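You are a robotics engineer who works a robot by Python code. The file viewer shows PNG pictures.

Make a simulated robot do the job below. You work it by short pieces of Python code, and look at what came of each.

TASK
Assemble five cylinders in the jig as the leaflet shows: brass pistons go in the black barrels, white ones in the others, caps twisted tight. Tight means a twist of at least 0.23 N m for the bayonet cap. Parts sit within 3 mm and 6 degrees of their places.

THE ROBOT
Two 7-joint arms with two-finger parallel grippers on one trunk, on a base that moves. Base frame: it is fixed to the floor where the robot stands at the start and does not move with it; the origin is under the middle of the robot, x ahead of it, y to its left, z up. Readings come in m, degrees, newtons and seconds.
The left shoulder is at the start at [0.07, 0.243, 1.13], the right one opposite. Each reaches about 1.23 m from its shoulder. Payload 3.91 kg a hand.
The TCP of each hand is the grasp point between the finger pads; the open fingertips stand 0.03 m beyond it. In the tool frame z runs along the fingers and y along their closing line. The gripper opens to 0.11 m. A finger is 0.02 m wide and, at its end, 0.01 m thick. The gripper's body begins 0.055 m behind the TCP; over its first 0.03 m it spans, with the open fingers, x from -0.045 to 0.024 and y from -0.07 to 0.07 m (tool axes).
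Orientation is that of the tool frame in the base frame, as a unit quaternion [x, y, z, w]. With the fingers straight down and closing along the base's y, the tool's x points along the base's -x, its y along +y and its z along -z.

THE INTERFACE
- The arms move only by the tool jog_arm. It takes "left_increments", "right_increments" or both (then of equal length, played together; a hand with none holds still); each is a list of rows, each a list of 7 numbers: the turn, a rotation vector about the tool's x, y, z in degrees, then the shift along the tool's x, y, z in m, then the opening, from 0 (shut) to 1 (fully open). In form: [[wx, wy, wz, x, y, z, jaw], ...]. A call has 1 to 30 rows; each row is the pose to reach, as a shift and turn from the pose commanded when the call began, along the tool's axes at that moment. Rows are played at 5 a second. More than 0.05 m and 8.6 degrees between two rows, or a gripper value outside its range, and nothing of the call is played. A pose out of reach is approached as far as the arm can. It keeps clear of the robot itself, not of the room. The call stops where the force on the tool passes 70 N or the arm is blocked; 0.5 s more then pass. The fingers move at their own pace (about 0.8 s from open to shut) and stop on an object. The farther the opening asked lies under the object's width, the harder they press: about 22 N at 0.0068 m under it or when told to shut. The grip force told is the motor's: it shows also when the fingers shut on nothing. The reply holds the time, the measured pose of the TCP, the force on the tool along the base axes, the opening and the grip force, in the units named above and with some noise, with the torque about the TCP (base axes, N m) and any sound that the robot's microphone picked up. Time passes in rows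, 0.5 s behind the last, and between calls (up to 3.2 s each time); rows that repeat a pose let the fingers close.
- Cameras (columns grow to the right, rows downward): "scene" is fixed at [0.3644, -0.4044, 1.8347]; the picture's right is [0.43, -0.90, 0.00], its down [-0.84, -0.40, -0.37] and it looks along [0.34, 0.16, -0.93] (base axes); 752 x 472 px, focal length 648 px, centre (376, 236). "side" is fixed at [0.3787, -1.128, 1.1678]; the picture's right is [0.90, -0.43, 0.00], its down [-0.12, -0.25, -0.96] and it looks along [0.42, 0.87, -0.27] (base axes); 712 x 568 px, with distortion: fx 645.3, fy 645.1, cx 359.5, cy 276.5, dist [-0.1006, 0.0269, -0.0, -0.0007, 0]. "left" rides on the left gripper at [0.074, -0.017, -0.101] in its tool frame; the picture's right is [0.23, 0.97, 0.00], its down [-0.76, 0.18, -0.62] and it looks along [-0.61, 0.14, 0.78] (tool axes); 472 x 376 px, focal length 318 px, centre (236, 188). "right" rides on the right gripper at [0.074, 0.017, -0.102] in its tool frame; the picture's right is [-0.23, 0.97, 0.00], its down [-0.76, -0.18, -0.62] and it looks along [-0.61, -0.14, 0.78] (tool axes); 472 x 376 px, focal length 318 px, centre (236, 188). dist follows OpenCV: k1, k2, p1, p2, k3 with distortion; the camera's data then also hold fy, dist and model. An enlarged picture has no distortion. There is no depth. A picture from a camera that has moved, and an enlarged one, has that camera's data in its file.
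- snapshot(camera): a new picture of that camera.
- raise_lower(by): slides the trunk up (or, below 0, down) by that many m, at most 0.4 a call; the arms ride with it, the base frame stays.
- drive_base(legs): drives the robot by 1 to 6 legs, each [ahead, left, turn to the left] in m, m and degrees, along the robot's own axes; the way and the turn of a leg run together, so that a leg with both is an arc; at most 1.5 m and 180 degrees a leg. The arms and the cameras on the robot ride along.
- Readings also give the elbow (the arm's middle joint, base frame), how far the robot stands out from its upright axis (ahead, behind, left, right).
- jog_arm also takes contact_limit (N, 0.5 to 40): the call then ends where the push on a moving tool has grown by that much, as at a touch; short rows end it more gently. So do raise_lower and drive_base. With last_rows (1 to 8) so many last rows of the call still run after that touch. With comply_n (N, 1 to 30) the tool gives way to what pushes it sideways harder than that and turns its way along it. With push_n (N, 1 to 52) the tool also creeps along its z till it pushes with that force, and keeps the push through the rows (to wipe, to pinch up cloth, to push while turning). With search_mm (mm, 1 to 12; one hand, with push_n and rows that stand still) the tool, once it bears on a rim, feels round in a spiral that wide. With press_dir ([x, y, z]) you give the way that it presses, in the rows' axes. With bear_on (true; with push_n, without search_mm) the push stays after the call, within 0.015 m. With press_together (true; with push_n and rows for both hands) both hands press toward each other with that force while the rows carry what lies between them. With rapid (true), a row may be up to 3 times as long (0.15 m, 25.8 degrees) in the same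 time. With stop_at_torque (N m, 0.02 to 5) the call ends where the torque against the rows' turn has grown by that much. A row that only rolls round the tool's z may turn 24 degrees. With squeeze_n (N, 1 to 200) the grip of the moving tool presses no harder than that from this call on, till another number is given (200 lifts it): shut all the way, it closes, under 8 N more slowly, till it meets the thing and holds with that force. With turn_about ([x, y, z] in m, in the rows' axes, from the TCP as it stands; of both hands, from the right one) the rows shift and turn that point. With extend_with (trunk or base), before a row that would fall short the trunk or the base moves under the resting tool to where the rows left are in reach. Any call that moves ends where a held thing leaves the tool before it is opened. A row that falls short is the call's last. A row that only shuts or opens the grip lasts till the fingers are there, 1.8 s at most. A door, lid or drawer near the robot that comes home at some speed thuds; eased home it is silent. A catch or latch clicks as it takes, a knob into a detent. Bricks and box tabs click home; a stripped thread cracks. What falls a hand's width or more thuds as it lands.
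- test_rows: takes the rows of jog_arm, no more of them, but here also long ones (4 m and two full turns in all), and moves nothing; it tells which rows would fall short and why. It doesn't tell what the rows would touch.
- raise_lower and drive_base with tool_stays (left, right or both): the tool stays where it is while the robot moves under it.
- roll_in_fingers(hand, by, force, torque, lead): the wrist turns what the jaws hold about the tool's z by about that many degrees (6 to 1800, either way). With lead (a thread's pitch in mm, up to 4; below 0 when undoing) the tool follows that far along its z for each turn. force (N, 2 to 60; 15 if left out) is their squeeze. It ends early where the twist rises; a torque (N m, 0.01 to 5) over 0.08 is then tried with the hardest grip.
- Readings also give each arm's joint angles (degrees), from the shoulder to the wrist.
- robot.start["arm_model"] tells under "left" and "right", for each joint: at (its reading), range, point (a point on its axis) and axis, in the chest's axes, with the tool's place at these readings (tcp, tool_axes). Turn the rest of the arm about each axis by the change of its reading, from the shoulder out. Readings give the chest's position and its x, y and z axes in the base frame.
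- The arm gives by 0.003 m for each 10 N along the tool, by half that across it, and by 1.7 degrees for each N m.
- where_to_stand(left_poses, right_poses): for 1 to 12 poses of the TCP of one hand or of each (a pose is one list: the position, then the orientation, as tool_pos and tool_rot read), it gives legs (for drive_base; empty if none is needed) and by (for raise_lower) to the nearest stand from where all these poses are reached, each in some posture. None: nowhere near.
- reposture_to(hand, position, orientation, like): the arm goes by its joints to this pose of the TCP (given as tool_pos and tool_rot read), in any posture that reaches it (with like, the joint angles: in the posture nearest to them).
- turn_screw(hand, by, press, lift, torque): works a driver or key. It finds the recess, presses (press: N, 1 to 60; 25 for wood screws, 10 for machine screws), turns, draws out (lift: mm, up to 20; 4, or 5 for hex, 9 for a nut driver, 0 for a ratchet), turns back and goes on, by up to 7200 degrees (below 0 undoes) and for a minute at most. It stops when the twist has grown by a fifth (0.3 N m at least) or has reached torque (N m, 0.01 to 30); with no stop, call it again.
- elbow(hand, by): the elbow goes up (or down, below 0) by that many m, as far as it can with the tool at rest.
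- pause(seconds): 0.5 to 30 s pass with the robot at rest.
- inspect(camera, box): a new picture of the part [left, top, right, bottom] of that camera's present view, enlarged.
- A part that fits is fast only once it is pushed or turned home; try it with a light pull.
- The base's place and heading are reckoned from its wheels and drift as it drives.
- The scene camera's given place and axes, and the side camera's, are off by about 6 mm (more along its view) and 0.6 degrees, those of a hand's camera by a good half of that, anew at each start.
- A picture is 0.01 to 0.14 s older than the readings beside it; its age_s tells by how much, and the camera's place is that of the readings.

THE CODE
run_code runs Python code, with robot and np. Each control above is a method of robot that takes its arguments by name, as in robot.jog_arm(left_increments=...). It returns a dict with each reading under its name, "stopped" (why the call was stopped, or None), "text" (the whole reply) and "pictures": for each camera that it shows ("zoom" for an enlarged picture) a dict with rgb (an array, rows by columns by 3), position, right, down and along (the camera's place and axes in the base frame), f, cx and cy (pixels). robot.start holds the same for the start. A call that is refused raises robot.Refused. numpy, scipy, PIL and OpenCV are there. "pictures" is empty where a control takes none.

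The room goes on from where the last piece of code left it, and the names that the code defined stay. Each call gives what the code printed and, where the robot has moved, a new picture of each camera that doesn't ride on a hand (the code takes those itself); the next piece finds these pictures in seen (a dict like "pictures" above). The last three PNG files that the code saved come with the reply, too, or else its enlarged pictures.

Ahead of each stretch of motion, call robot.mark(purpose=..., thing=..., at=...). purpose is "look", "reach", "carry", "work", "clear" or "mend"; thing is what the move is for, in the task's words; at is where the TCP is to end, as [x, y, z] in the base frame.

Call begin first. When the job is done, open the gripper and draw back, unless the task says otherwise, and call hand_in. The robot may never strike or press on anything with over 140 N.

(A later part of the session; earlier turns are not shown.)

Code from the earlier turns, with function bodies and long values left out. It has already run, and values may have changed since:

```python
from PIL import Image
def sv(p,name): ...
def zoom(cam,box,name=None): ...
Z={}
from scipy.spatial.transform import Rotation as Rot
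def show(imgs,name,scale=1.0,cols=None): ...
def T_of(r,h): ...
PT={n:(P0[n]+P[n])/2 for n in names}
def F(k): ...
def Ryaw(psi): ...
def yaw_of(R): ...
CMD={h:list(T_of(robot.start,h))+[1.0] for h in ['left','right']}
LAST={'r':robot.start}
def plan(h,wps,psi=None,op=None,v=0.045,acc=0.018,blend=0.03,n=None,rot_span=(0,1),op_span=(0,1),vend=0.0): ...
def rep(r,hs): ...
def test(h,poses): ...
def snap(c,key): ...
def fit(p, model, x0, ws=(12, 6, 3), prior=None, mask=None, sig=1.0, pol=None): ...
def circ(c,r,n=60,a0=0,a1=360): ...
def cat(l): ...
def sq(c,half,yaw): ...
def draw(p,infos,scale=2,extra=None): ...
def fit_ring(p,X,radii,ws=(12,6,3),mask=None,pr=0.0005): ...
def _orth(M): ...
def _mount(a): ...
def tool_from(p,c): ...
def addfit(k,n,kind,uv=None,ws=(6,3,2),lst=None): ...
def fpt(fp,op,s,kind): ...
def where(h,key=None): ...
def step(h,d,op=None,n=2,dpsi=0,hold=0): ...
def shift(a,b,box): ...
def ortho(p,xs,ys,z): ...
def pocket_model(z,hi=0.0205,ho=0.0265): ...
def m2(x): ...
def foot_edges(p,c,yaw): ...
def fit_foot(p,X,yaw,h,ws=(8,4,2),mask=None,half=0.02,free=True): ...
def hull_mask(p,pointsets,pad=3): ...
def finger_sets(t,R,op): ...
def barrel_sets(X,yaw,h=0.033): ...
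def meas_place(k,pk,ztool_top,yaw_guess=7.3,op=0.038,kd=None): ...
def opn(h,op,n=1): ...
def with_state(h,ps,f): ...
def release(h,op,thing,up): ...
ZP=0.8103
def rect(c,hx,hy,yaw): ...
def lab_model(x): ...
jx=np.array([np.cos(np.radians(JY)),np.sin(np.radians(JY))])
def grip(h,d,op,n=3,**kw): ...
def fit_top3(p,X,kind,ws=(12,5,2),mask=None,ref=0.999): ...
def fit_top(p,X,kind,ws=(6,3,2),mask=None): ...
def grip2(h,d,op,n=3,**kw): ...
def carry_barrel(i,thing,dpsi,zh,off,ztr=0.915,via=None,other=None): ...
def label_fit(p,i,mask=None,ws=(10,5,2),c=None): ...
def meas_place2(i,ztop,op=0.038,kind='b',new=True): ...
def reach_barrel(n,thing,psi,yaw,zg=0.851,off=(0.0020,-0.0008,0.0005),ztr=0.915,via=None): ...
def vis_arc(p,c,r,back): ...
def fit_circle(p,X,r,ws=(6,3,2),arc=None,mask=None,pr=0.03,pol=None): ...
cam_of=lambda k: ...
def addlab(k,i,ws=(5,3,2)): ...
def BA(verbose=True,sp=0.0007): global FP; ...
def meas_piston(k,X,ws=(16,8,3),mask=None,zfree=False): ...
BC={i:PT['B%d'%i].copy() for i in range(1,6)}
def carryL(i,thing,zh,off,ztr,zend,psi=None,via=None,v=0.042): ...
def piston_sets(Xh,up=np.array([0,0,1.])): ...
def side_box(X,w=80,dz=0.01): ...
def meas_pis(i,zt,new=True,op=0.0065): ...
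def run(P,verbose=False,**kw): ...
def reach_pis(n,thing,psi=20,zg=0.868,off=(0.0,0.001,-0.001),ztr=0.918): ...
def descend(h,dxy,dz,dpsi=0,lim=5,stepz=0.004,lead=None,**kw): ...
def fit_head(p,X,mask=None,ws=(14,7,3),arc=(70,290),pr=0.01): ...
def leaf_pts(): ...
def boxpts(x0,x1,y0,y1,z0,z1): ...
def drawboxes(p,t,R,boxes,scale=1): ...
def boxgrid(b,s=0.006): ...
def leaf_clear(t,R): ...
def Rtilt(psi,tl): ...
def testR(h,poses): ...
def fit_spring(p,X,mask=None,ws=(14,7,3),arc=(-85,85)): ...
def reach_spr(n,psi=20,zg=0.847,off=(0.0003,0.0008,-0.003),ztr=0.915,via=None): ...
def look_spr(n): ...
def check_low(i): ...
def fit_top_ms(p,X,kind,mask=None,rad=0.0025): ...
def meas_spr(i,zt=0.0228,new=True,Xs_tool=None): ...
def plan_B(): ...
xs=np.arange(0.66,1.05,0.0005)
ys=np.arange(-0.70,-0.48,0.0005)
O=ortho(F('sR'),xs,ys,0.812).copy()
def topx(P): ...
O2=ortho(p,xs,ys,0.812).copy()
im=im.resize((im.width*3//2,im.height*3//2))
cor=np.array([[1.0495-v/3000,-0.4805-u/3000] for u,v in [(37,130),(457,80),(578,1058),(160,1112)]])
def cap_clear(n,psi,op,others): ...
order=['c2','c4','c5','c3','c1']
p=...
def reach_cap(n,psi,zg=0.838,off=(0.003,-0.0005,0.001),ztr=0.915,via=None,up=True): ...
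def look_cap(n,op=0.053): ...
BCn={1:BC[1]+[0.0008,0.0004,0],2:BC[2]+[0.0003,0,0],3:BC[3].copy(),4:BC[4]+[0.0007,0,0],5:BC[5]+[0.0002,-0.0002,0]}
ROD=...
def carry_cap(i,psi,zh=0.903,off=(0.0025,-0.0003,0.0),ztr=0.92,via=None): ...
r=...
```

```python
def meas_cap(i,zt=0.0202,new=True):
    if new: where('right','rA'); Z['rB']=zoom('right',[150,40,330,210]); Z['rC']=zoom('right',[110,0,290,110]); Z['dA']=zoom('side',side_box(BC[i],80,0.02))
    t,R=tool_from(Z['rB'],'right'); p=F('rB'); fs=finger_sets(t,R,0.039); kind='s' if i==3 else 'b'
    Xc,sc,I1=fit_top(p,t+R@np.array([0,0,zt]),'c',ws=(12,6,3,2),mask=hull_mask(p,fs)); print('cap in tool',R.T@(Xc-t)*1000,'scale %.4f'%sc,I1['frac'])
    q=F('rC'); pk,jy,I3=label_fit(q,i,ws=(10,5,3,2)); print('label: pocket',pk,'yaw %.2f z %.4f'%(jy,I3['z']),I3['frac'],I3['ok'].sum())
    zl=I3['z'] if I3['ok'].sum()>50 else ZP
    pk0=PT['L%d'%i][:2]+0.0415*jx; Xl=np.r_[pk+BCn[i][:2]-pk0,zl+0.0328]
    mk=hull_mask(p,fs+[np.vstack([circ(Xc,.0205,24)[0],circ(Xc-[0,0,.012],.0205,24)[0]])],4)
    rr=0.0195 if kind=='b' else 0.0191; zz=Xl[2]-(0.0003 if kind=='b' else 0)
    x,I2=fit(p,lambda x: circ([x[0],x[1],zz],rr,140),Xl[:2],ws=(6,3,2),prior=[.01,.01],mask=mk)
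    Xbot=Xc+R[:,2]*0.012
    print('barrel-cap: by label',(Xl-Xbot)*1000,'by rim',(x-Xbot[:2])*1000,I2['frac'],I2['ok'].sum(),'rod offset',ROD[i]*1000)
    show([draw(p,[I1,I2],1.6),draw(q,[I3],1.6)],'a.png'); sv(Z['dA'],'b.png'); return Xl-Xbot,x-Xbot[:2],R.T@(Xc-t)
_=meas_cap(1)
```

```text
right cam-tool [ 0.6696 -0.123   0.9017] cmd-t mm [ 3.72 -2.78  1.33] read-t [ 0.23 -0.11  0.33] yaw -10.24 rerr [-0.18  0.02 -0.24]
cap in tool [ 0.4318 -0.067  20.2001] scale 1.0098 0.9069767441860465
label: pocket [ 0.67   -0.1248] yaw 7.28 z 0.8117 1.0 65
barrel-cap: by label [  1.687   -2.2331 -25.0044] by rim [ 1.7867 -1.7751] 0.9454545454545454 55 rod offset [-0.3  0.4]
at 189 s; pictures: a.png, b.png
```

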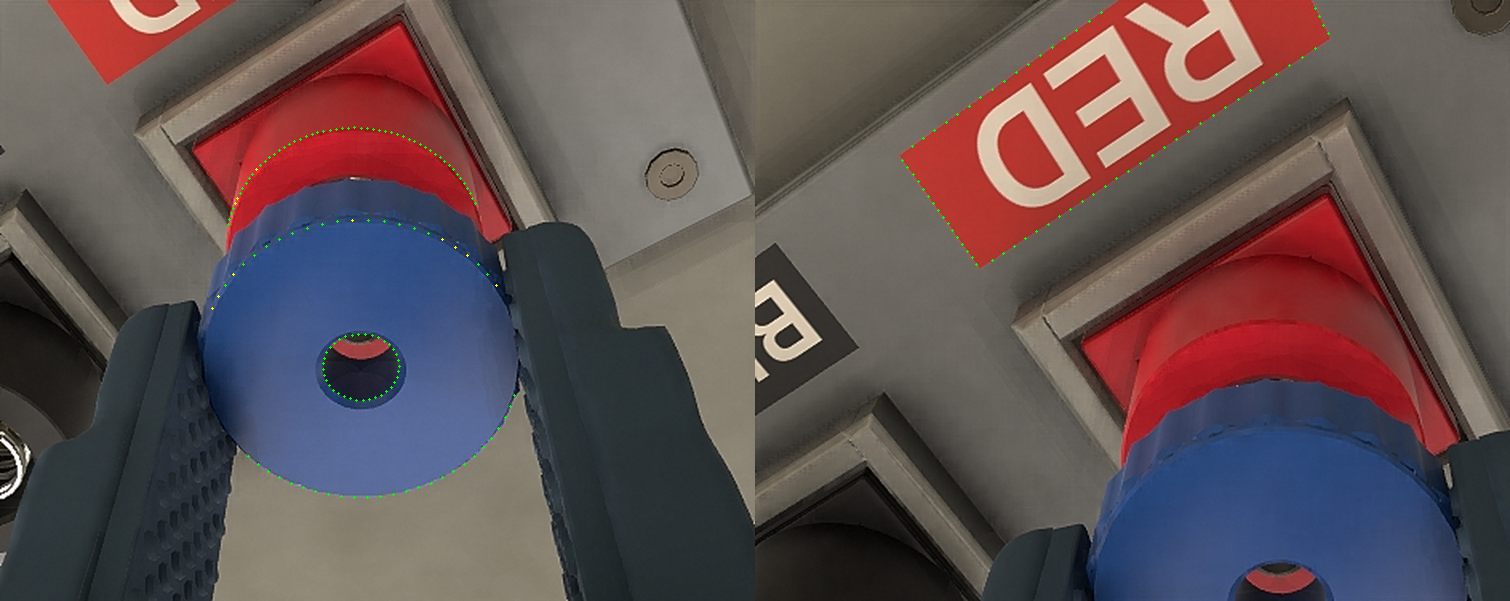

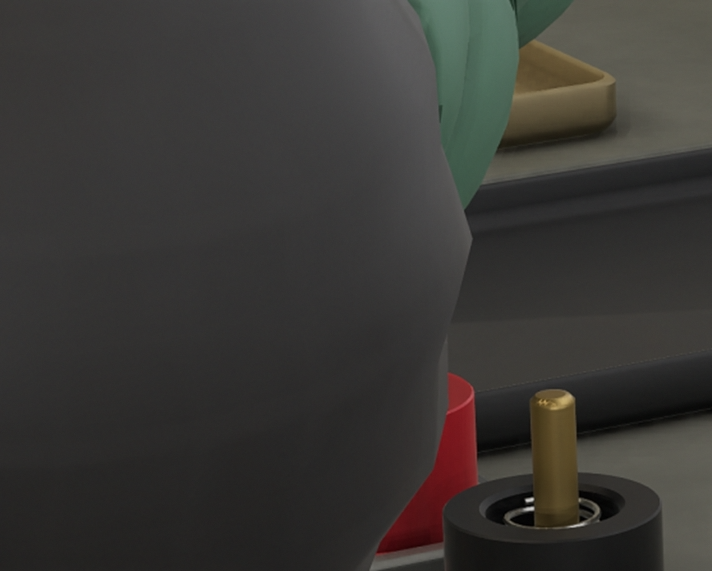

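```python
r=descend('right',[0.0011,-0.0011],-0.031,lim=7,stepz=0.004,lead=[-0.001])
_=meas_cap(1)
Z['sA']=zoom('scene',[270,195,340,265]); sv(Z['sA'],'b.png')
```

```text
right t 191.0 pos [ 0.6714 -0.125   0.8771] err mm [-3.   1.9  5.1] yaw -10.21 rerr [-0.12 -0.1  -0.21] F [0.2, 2.2, 1.8] T [0.06, -0.03, 0.05] open 0.0378 grip 21.8 stop stopped in row 9 (right hand): the force on the tool changed by as much as was asked; the commanded pose now lies on the row's line, as far along as the tool got
went down mm 24.900000000000034
right cam-tool [ 0.6714 -0.1256  0.876 ] cmd-t mm [ 2.99 -1.28  2.13] read-t [0.   0.6  1.13] yaw -10.20 rerr [-0.09 -0.1  -0.2 ]
cap in tool [ 0.5526  0.0897 20.1988] scale 1.0089 0.8
label: pocket [ 0.6704 -0.1247] yaw 7.28 z 0.8107 1.0 67
numpy/_core/fromnumeric.py:3860: RuntimeWarning: Mean of empty slice.
  return _methods._mean(a, axis=axis, dtype=dtype,
numpy/_core/_methods.py:144: RuntimeWarning: invalid value encountered in divide
  ret = ret.dtype.type(ret / rcount)
barrel-cap: by label [ 0.2887  0.2806 -0.3127] by rim [0.2887 0.2806] 0.0 0 rod offset [-0.3  0.4]
at 191 s; pictures: scene, side, a.png, b.png
```

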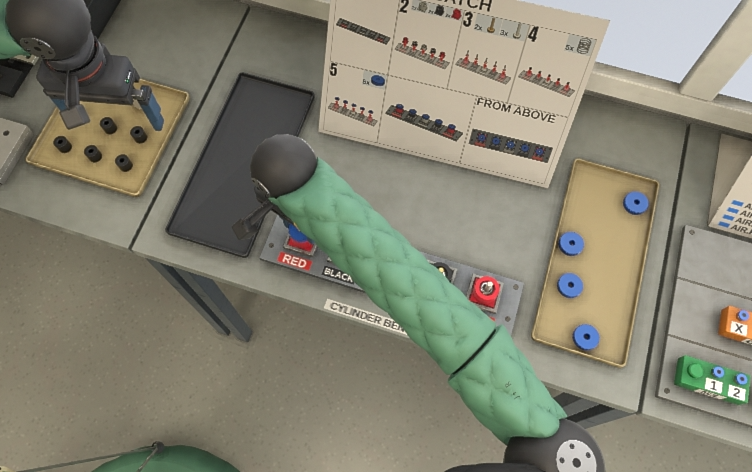

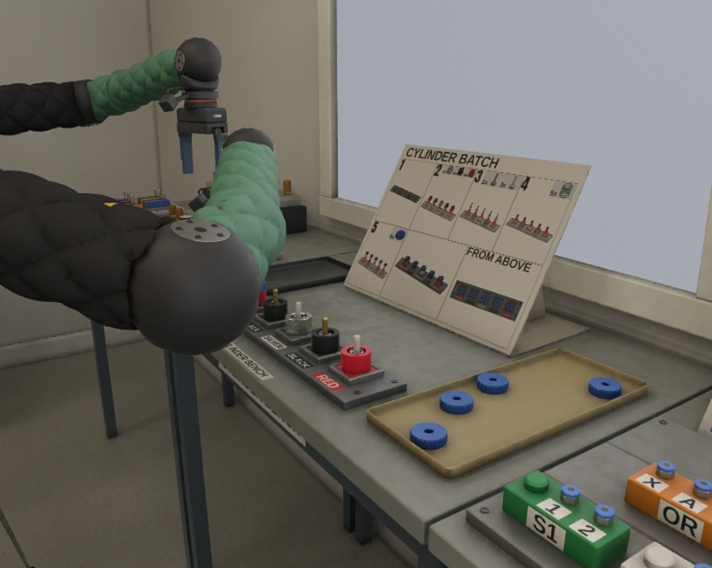

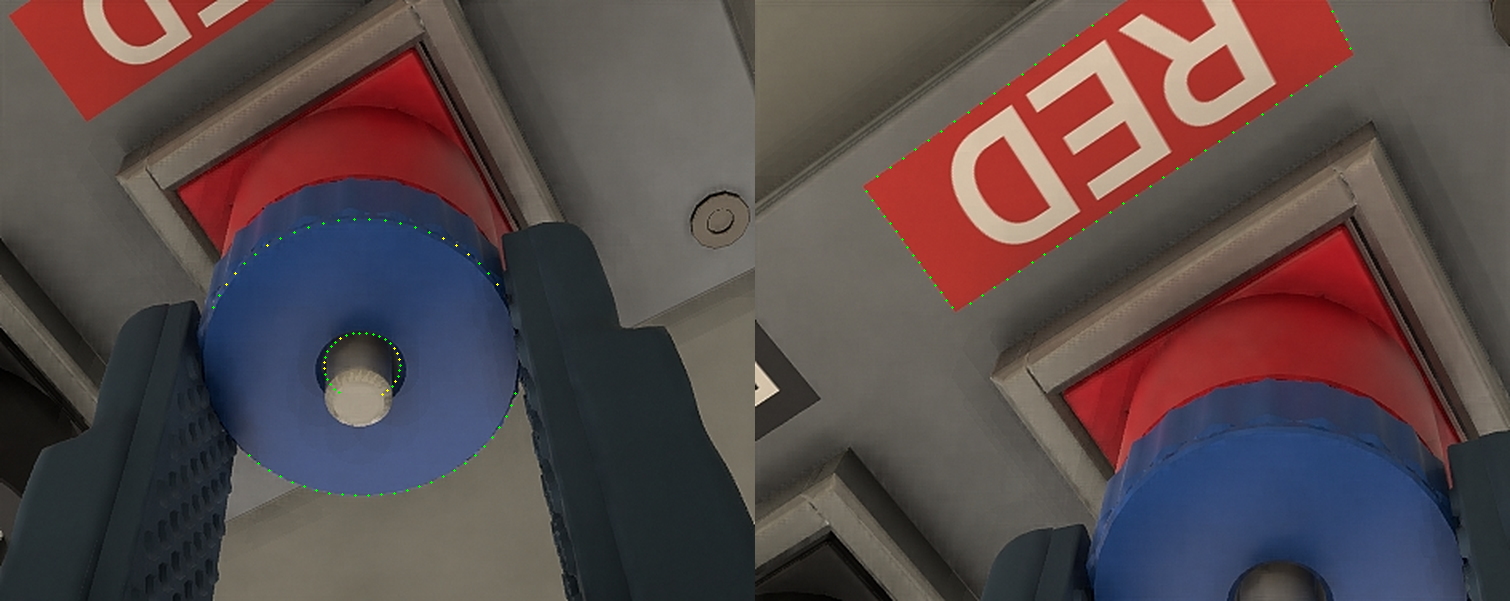

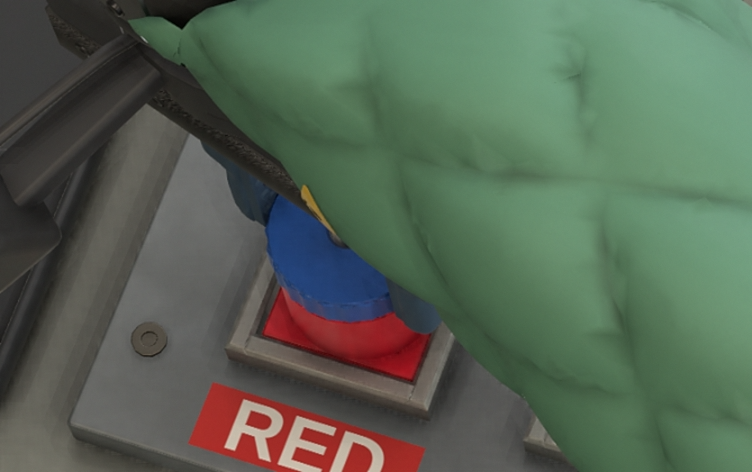

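```python
def twist(angles,tq,push=8,cx=0.0005,**kw):
    p0,R,j=CMD['right']; y0=yaw_of(T_of(LAST['r'],'right')[1]); z0=T_of(LAST['r'],'right')[0][2]
    rows=[[0,0,float(a),0,0,0,j] for a in angles]
    a=dict(right_increments=rows,turn_about=[cx,0,0]); 
    if tq: a['stop_at_torque']=tq
    if push: a['push_n']=push
    r=robot.jog_arm(**a,**kw); LAST['r']=r; t,Rm=T_of(r,'right'); dy=(y0-yaw_of(Rm)+90)%360-90
    turned=angles[-1] if not r['stopped'] else dy
    Rn=R@Rot.from_euler('z',turned,degrees=True).as_matrix(); pn=p0+R@[cx,0,0]-Rn@[cx,0,0]; pn[2]+=t[2]-z0
    CMD['right']=[pn,Rn,j]; rep(r,['right']); print('turned %.1f  dz %.1f'%(dy,(t[2]-z0)*1000))
    known=('time_s','left_','right_','trunk','robot x','stands','chest','left joints')
    print([l for l in r['text'].split('\n') if not l.startswith(known) and l!=r['stopped']]); return r
robot.mark(purpose='work',thing='cap',at=[float(BCn[1][0]),float(BCn[1][1]),0.876])
r=twist([0,0]+list(np.arange(4,101,4)),0.12)
t,R=where('right','rA'); Z['rB']=zoom('right',[140,40,340,210]); show([Z['rA'],Z['rB']],'a.png',1.6)
```

```text
right t 196.0 pos [ 0.6709 -0.1269  0.8749] err mm [-3.   0.4 -1. ] yaw -84.57 rerr [-0.01  0.16 -0.21] F [1.2, 0.6, 1.4] T [0.04, -0.03, 0.02] open 0.0378 grip 21.8 stop stopped in row 22 (right hand): the torque grew by the amount asked; the commanded pose is now the measured one
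turned 74.4  dz -2.2
["right joints allow a turn about the tool's z of: [200.0, -140.0]"]
right cam-tool [ 0.6706 -0.1267  0.8757] cmd-t mm [ 3.33 -0.61  0.15] read-t [ 0.29 -0.22 -0.85] yaw -84.69 rerr [ 0.15  0.29 -0.33]
at 196 s; pictures: scene, side, a.png
```

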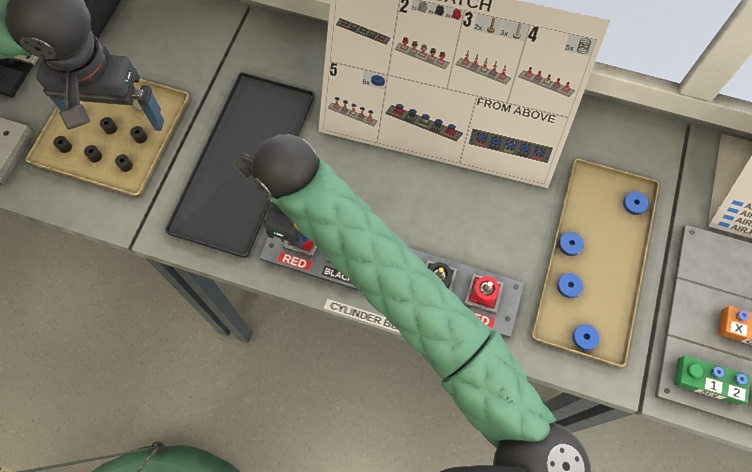

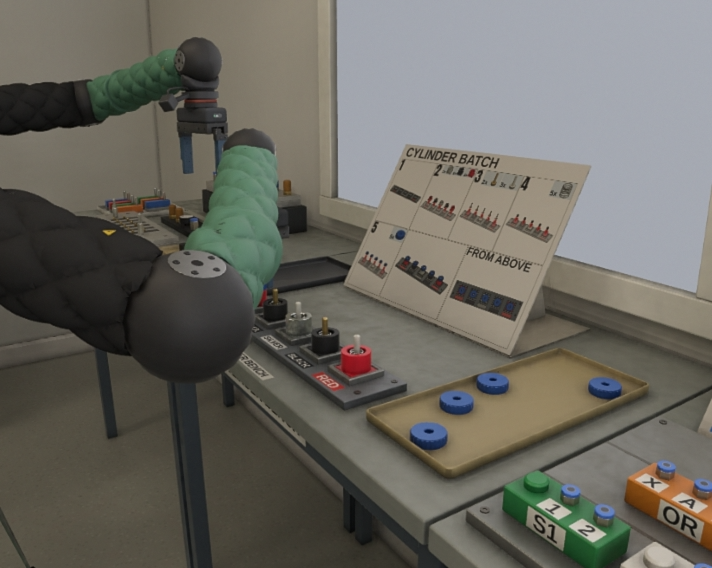

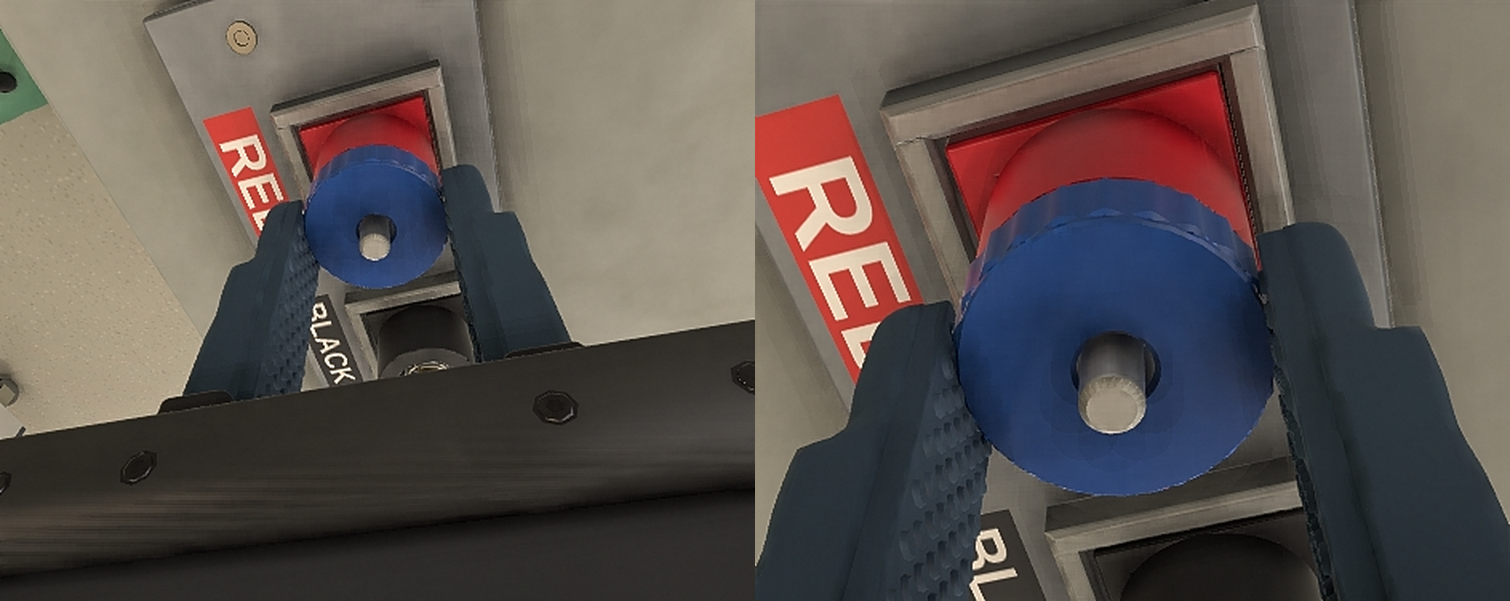

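```python
r=twist(list(np.arange(1.5,36.1,1.5)),0.30,push=6)
t,R=where('right','rA'); Z['rB2']=zoom('right',[140,40,340,210]); show([Z['rB'],Z['rB2']],'a.png',1.6)
```

```text
right t 201.6 pos [ 0.6706 -0.1271  0.8745] err mm [-3.2  0.2 -1. ] yaw -101.86 rerr [ 0.3   0.54 -0.21] F [-1.2, 0.2, 1.3] T [0.01, 0.0, 0.01] open 0.0379 grip 21.8 stop stopped in row 14 (right hand): the torque grew by the amount asked; the commanded pose is now the measured one
turned 17.3  dz -0.4
["right joints allow a turn about the tool's z of: [180.0, -160.0]"]
right cam-tool [ 0.671  -0.1272  0.8749] cmd-t mm [ 2.78 -0.04  0.56] read-t [-0.41  0.14 -0.44] yaw -101.86 rerr [ 0.28  0.47 -0.21]
at 202 s; pictures: scene, side, a.png
```

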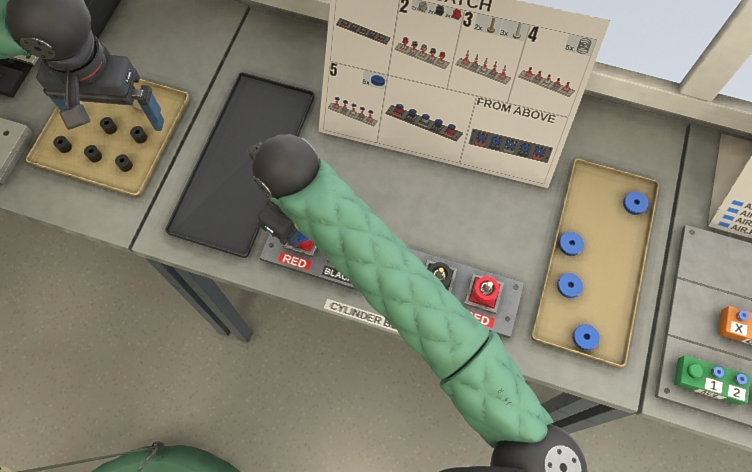

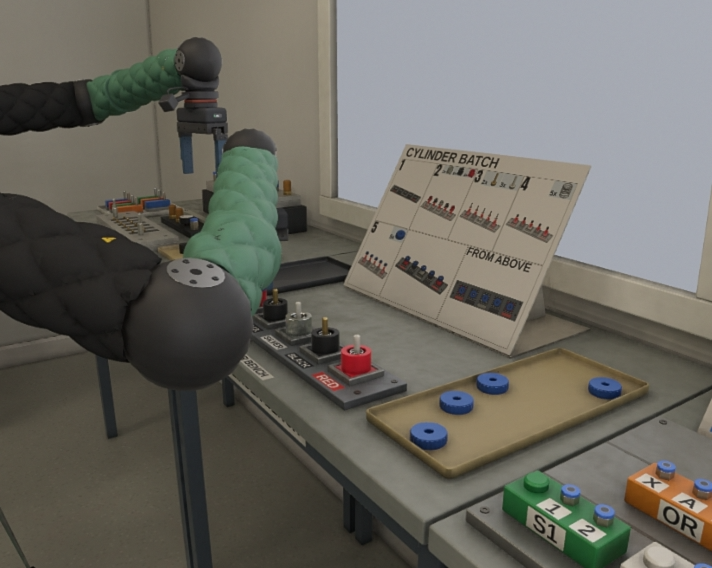

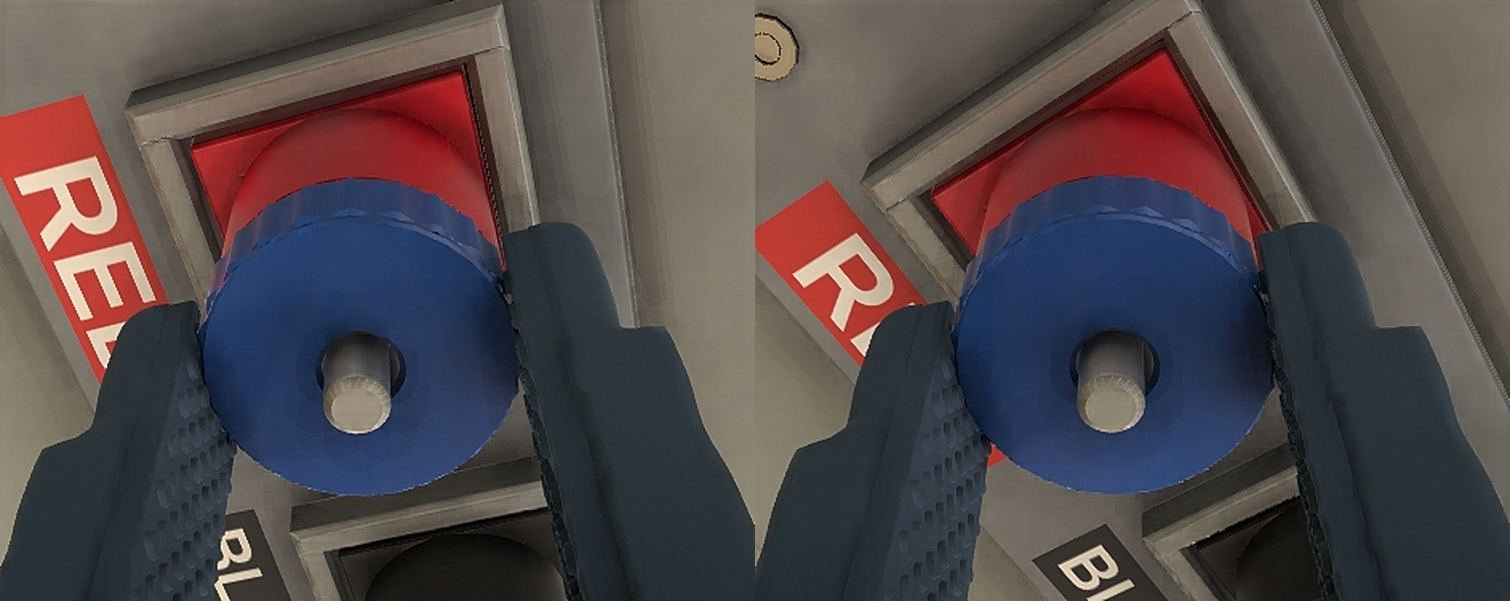

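```python
r=twist([1,2,3,3,3],0.48,push=None)
print(r['text'])
Z['rB3']=zoom('right',[140,40,340,210]); show([Z['rB2'],Z['rB3']],'a.png',1.6)
```

```text
right t 203.4 pos [ 0.6704 -0.1267  0.8745] err mm [-3.4  0.6 -1. ] yaw -104.79 rerr [ 0.38  0.44 -0.15] F [-0.2, 0.2, 1.3] T [0.06, -0.01, 0.44] open 0.0382 grip 22.2 stop None
turned 2.9  dz 0.0
["right joints allow a turn about the tool's z of: [180.0, -170.0]"]
time_s: 203.4
left_tool_pos: [0.6596, 0.1529, 1.0338]
left_tool_rot: [-0.171, 0.985, -0.001, -0.001]
left_ft_force: [-0.3, 0.6, -0.3]
left_mean force: [0.04, 0.04, -0.19]
left_wrist_torque: [-0.01, -0.03, -0.01]
left_opening: 0.1097
left_gripper_force: 0.0
left_joint angles: [91.3, 46.8, -80.1, 118.8, -84.2, 98.9, -87.6]
left_elbow: [0.4656, 0.6118, 1.1473]
right_tool_pos: [0.6704, -0.1267, 0.8745]
right_tool_rot: [0.792, 0.61, -0.001, -0.005]
right_ft_force: [-0.2, 0.2, 1.3]
right_mean force: [-0.29, 0.41, 0.89]
right_wrist_torque: [0.06, -0.01, 0.44]
right_opening: 0.0382
right_gripper_force: 22.2
right_joint angles: [69.0, 42.4, -71.6, 117.2, -102.1, 100.0, -4.0]
right_elbow: [0.467, -0.5815, 0.9917]
right joints allow a turn about the tool's z of: [180.0, -170.0]
trunk travel left (down, up): [-0.577, 0.363]
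robot x, y, heading: [0.0003, 0.002, 0.0]
stands out: [0.732, 0.27, 0.697, 0.67]
chest position: [0.0103, -0.0, 1.1311]
chest axes: [[1.0, 0.0, -0.0095], [0.0, 1.0, -0.0003], [0.0095, 0.0003, 1.0]]
at 203 s; pictures: scene, side, a.png
```

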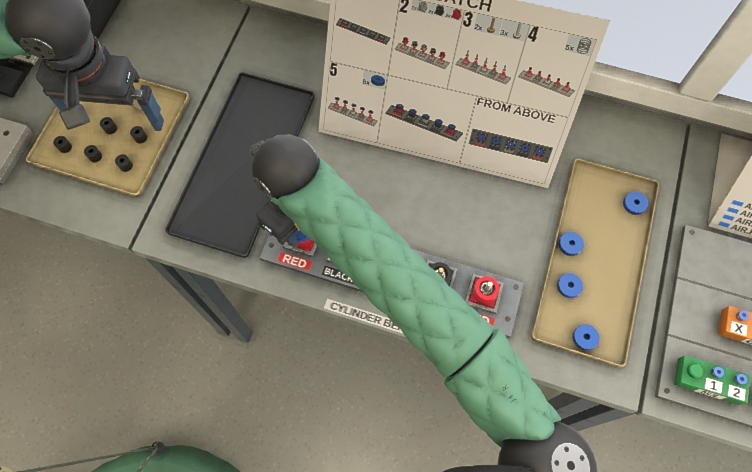

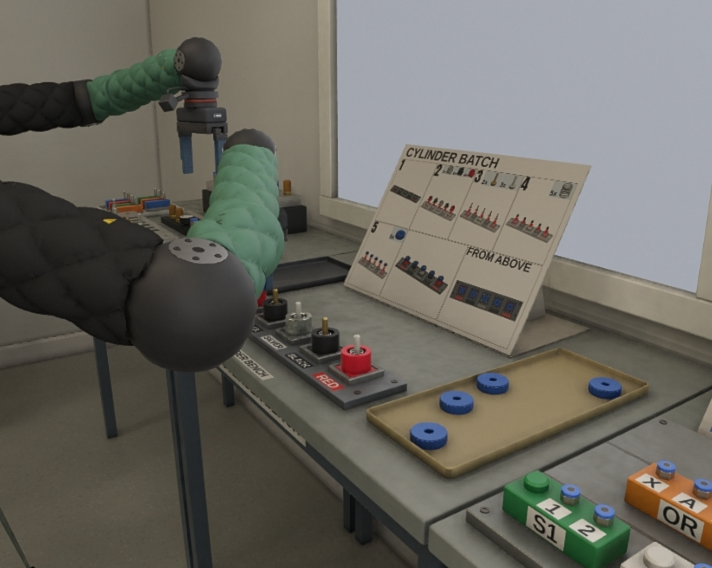

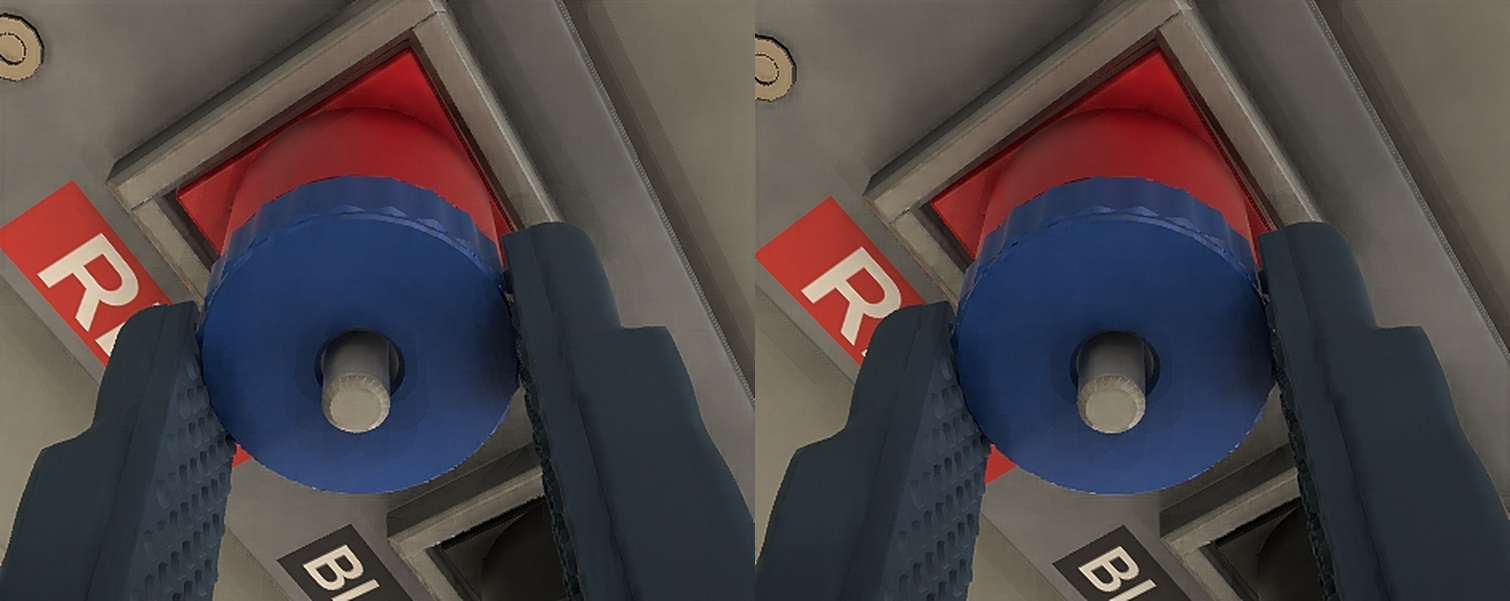

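```python
def sync_tilt():
    t,R=where('right'); Rr=T_of(LAST['r'],'right')[1]
    e=(Rot.from_matrix(R@CMD['right'][1].T).as_rotvec()+Rot.from_matrix(Rr@CMD['right'][1].T).as_rotvec())/2
    CMD['right'][1]=Rot.from_rotvec(e).as_matrix()@CMD['right'][1]
    return CMD['right'][0]-(t+T_of(LAST['r'],'right')[0]-[0.0005,0.0008,0.0008])/2
release('right',0.053,'cap',0.0)
off=sync_tilt(); print(off)
Z['rC2']=zoom('right',[150,60,330,215]); sv(Z['rC2'],'c.png')
dv=reach_cap('c4',-83,ztr=0.922,off=(0.0025,-0.0012,0.001))
Z['sA']=zoom('scene',[270,205,370,275]); sv(Z['sA'],'b.png')
```

```text
right t 204.0 pos [ 0.6716 -0.1267  0.8753] err mm [-2.2  0.6 -0.2] yaw -105.28 rerr [ 0.22  0.46 -0.63] F [-0.1, -0.1, 0.3] T [-0.02, 0.0, -0.02] open 0.0531 grip 0.0 stop None
right cam-tool [ 0.6695 -0.1269  0.8751] cmd-t mm [ 4.31 -0.39  0.37] read-t [2.14 0.18 0.17] yaw -105.32 rerr [ 0.28  0.56 -0.67]
[ 0.0035 -0.0001  0.0007]
right t 208.4 pos [ 0.8549 -0.5357  0.8378] err mm [-2.1  0.6 -1.2] yaw -82.78 rerr [0.08 0.09 0.22] F [-0.5, 0.8, -0.2] T [0.01, -0.03, -0.02] open 0.0531 grip 0.1 stop None
right cam-tool [ 0.8556 -0.5347  0.8379] cmd-t mm [ 1.39 -1.63  1.14] read-t [-0.69 -0.98 -0.06] yaw -82.78 rerr [-0.04  0.08  0.22]
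[ 0.8556 -0.5345  0.8144] scale 1.0093 0.9056603773584906 in tool [ 0.2317  0.0882 23.4614] by scale [ 0.5335  0.1572 22.9321] world [  0.0552   0.5344 -22.9325]
at 208 s; pictures: scene, side, c.png, a.png, b.png
```

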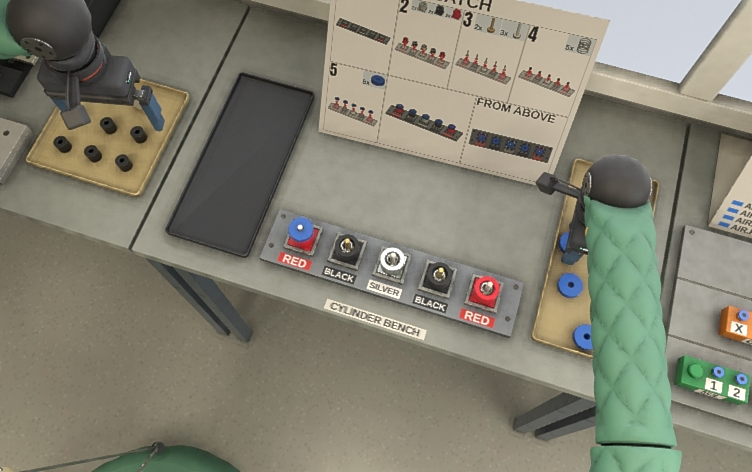

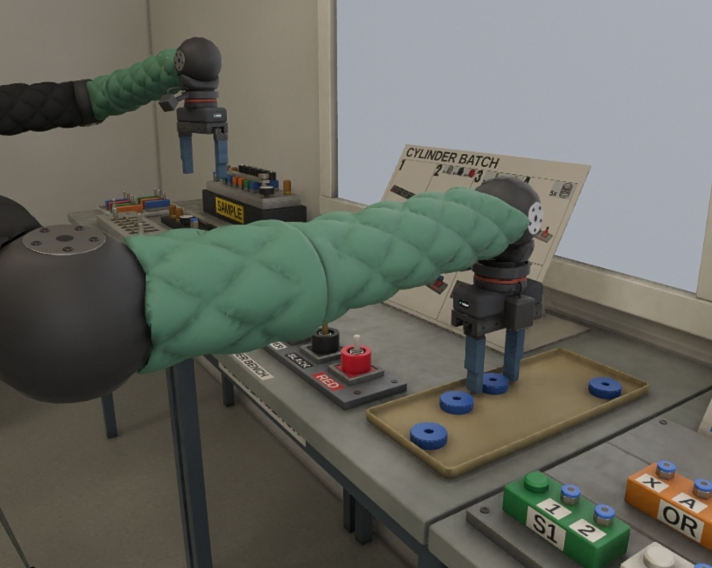

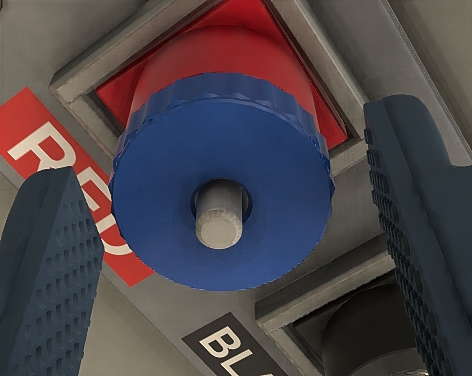

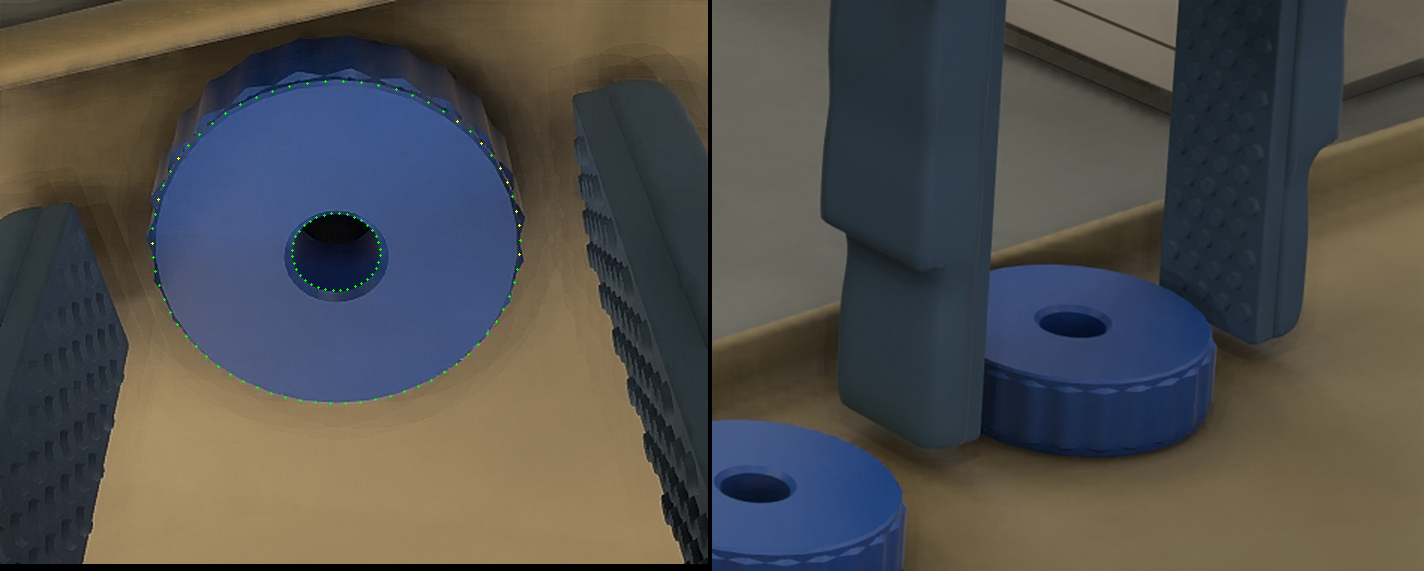

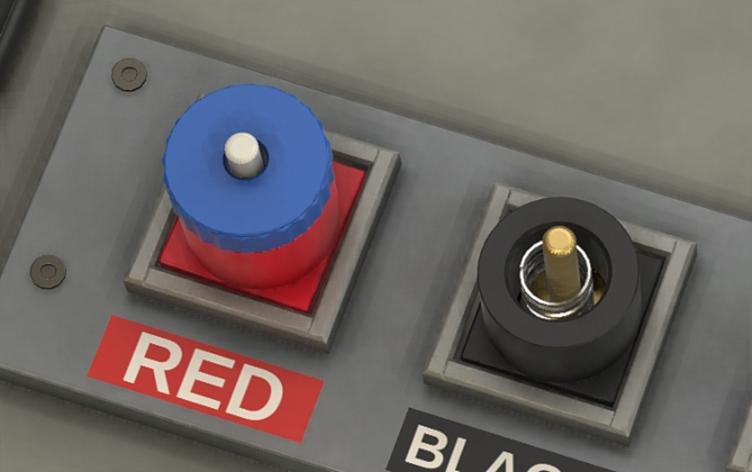

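```python
r=grip2('right',[0.0,0.0003,-0.003],0.0,n=3)
print(r['right_opening'] if 'right_opening' in r else [k for k in r.keys()])
op=[v for k,v in r.items() if k.startswith('right') and 'open' in k][0]
if 0.035<op<0.042:
    r=carry_cap(2,-10)
    M=meas_cap(2)
```

```text
right t 209.5 pos [ 0.8553 -0.5349  0.8365] err mm [-1.7  1.1  0.5] yaw -82.87 rerr [0.16 0.01 0.13] F [0.0, 0.7, -0.2] T [-0.02, 0.0, 0.03] open 0.0382 grip 21.9 stop None
0.0382
right t 213.7 pos [ 0.6816 -0.2008  0.9051] err mm [-1.4  2.7  2.1] yaw -9.98 rerr [-0.02 -0.23  0.02] F [-0.2, 0.4, -0.8] T [-0.01, 0.01, 0.02] open 0.0382 grip 22.0 stop None
right cam-tool [ 0.6804 -0.2019  0.9044] cmd-t mm [ 2.67 -1.56 -1.39] read-t [1.23 1.14 0.71] yaw -10.02 rerr [ 0.04 -0.26 -0.02]
cap in tool [ 0.4771  0.0243 20.198 ] scale 0.9982 0.9425287356321839
label: pocket [ 0.68   -0.2024] yaw 7.27 z 0.8117 1.0 61
barrel-cap: by label [  0.7325  -1.1866 -27.6705] by rim [ 0.5956 -1.0444] 0.9365079365079365 63 rod offset [ 0.1 -1. ]
at 214 s; pictures: scene, side, a.png, b.png
```

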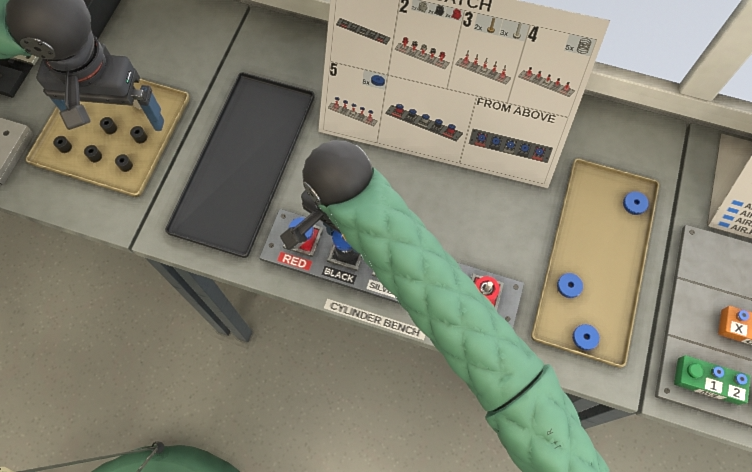

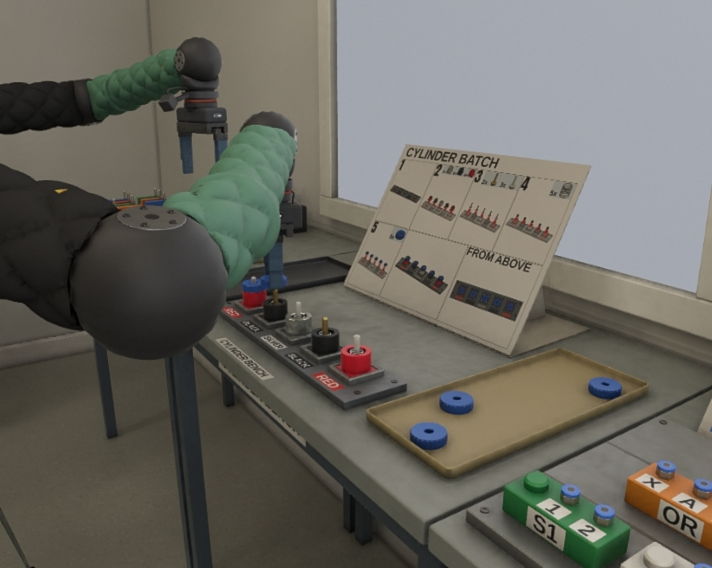

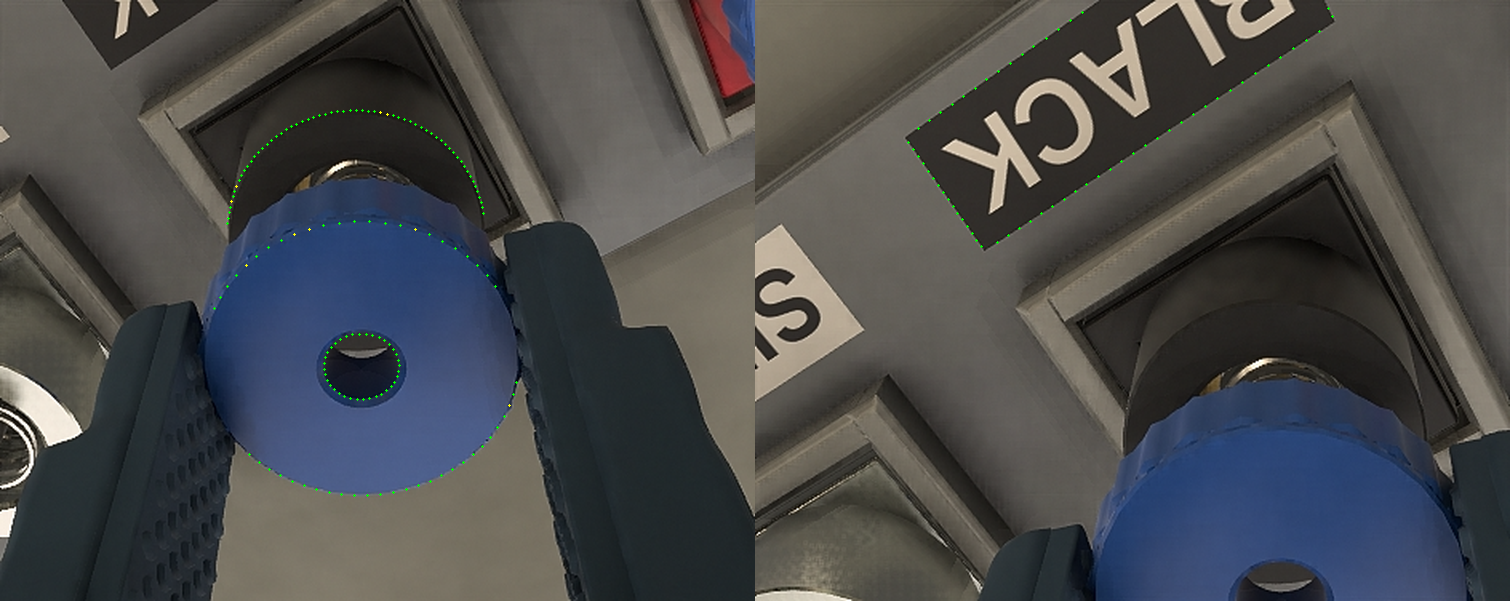

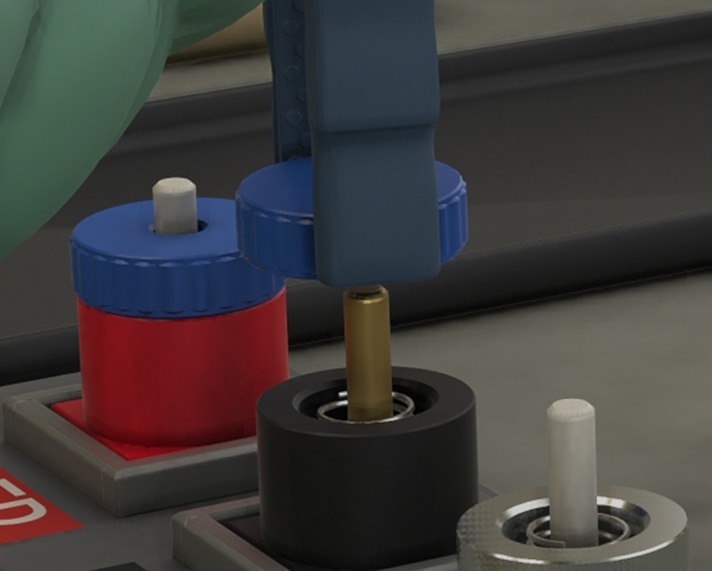

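```python
r=descend('right',[0.0009,-0.0007],-0.033,lim=7,stepz=0.004,lead=[-0.001])
M=meas_cap(2)
```

```text
right t 216.2 pos [ 0.681  -0.2015  0.8776] err mm [-2.9  2.7  7.6] yaw -9.98 rerr [-0.02 -0.23  0.02] F [0.9, 0.6, 2.3] T [-0.02, -0.02, 0.03] open 0.0382 grip 22.4 stop stopped in row 10 (right hand): the force on the tool changed by as much as was asked; the commanded pose now lies on the row's line, as far along as the tool got
went down mm 27.499999999999968
right cam-tool [ 0.6809 -0.2023  0.8765] cmd-t mm [ 3.01 -1.89 -1.01] read-t [0.07 0.81 1.09] yaw -10.02 rerr [-0.05 -0.24 -0.02]
cap in tool [ 0.711   0.0812 20.197 ] scale 1.0079 0.7558139534883721
label: pocket [ 0.6797 -0.2024] yaw 7.29 z 0.8107 1.0 67
barrel-cap: by label [ 0.0395 -0.8182 -0.773 ] by rim [ 0.0395 -0.8182] 0.0 0 rod offset [ 0.1 -1. ]
at 216 s; pictures: scene, side, a.png, b.png
```

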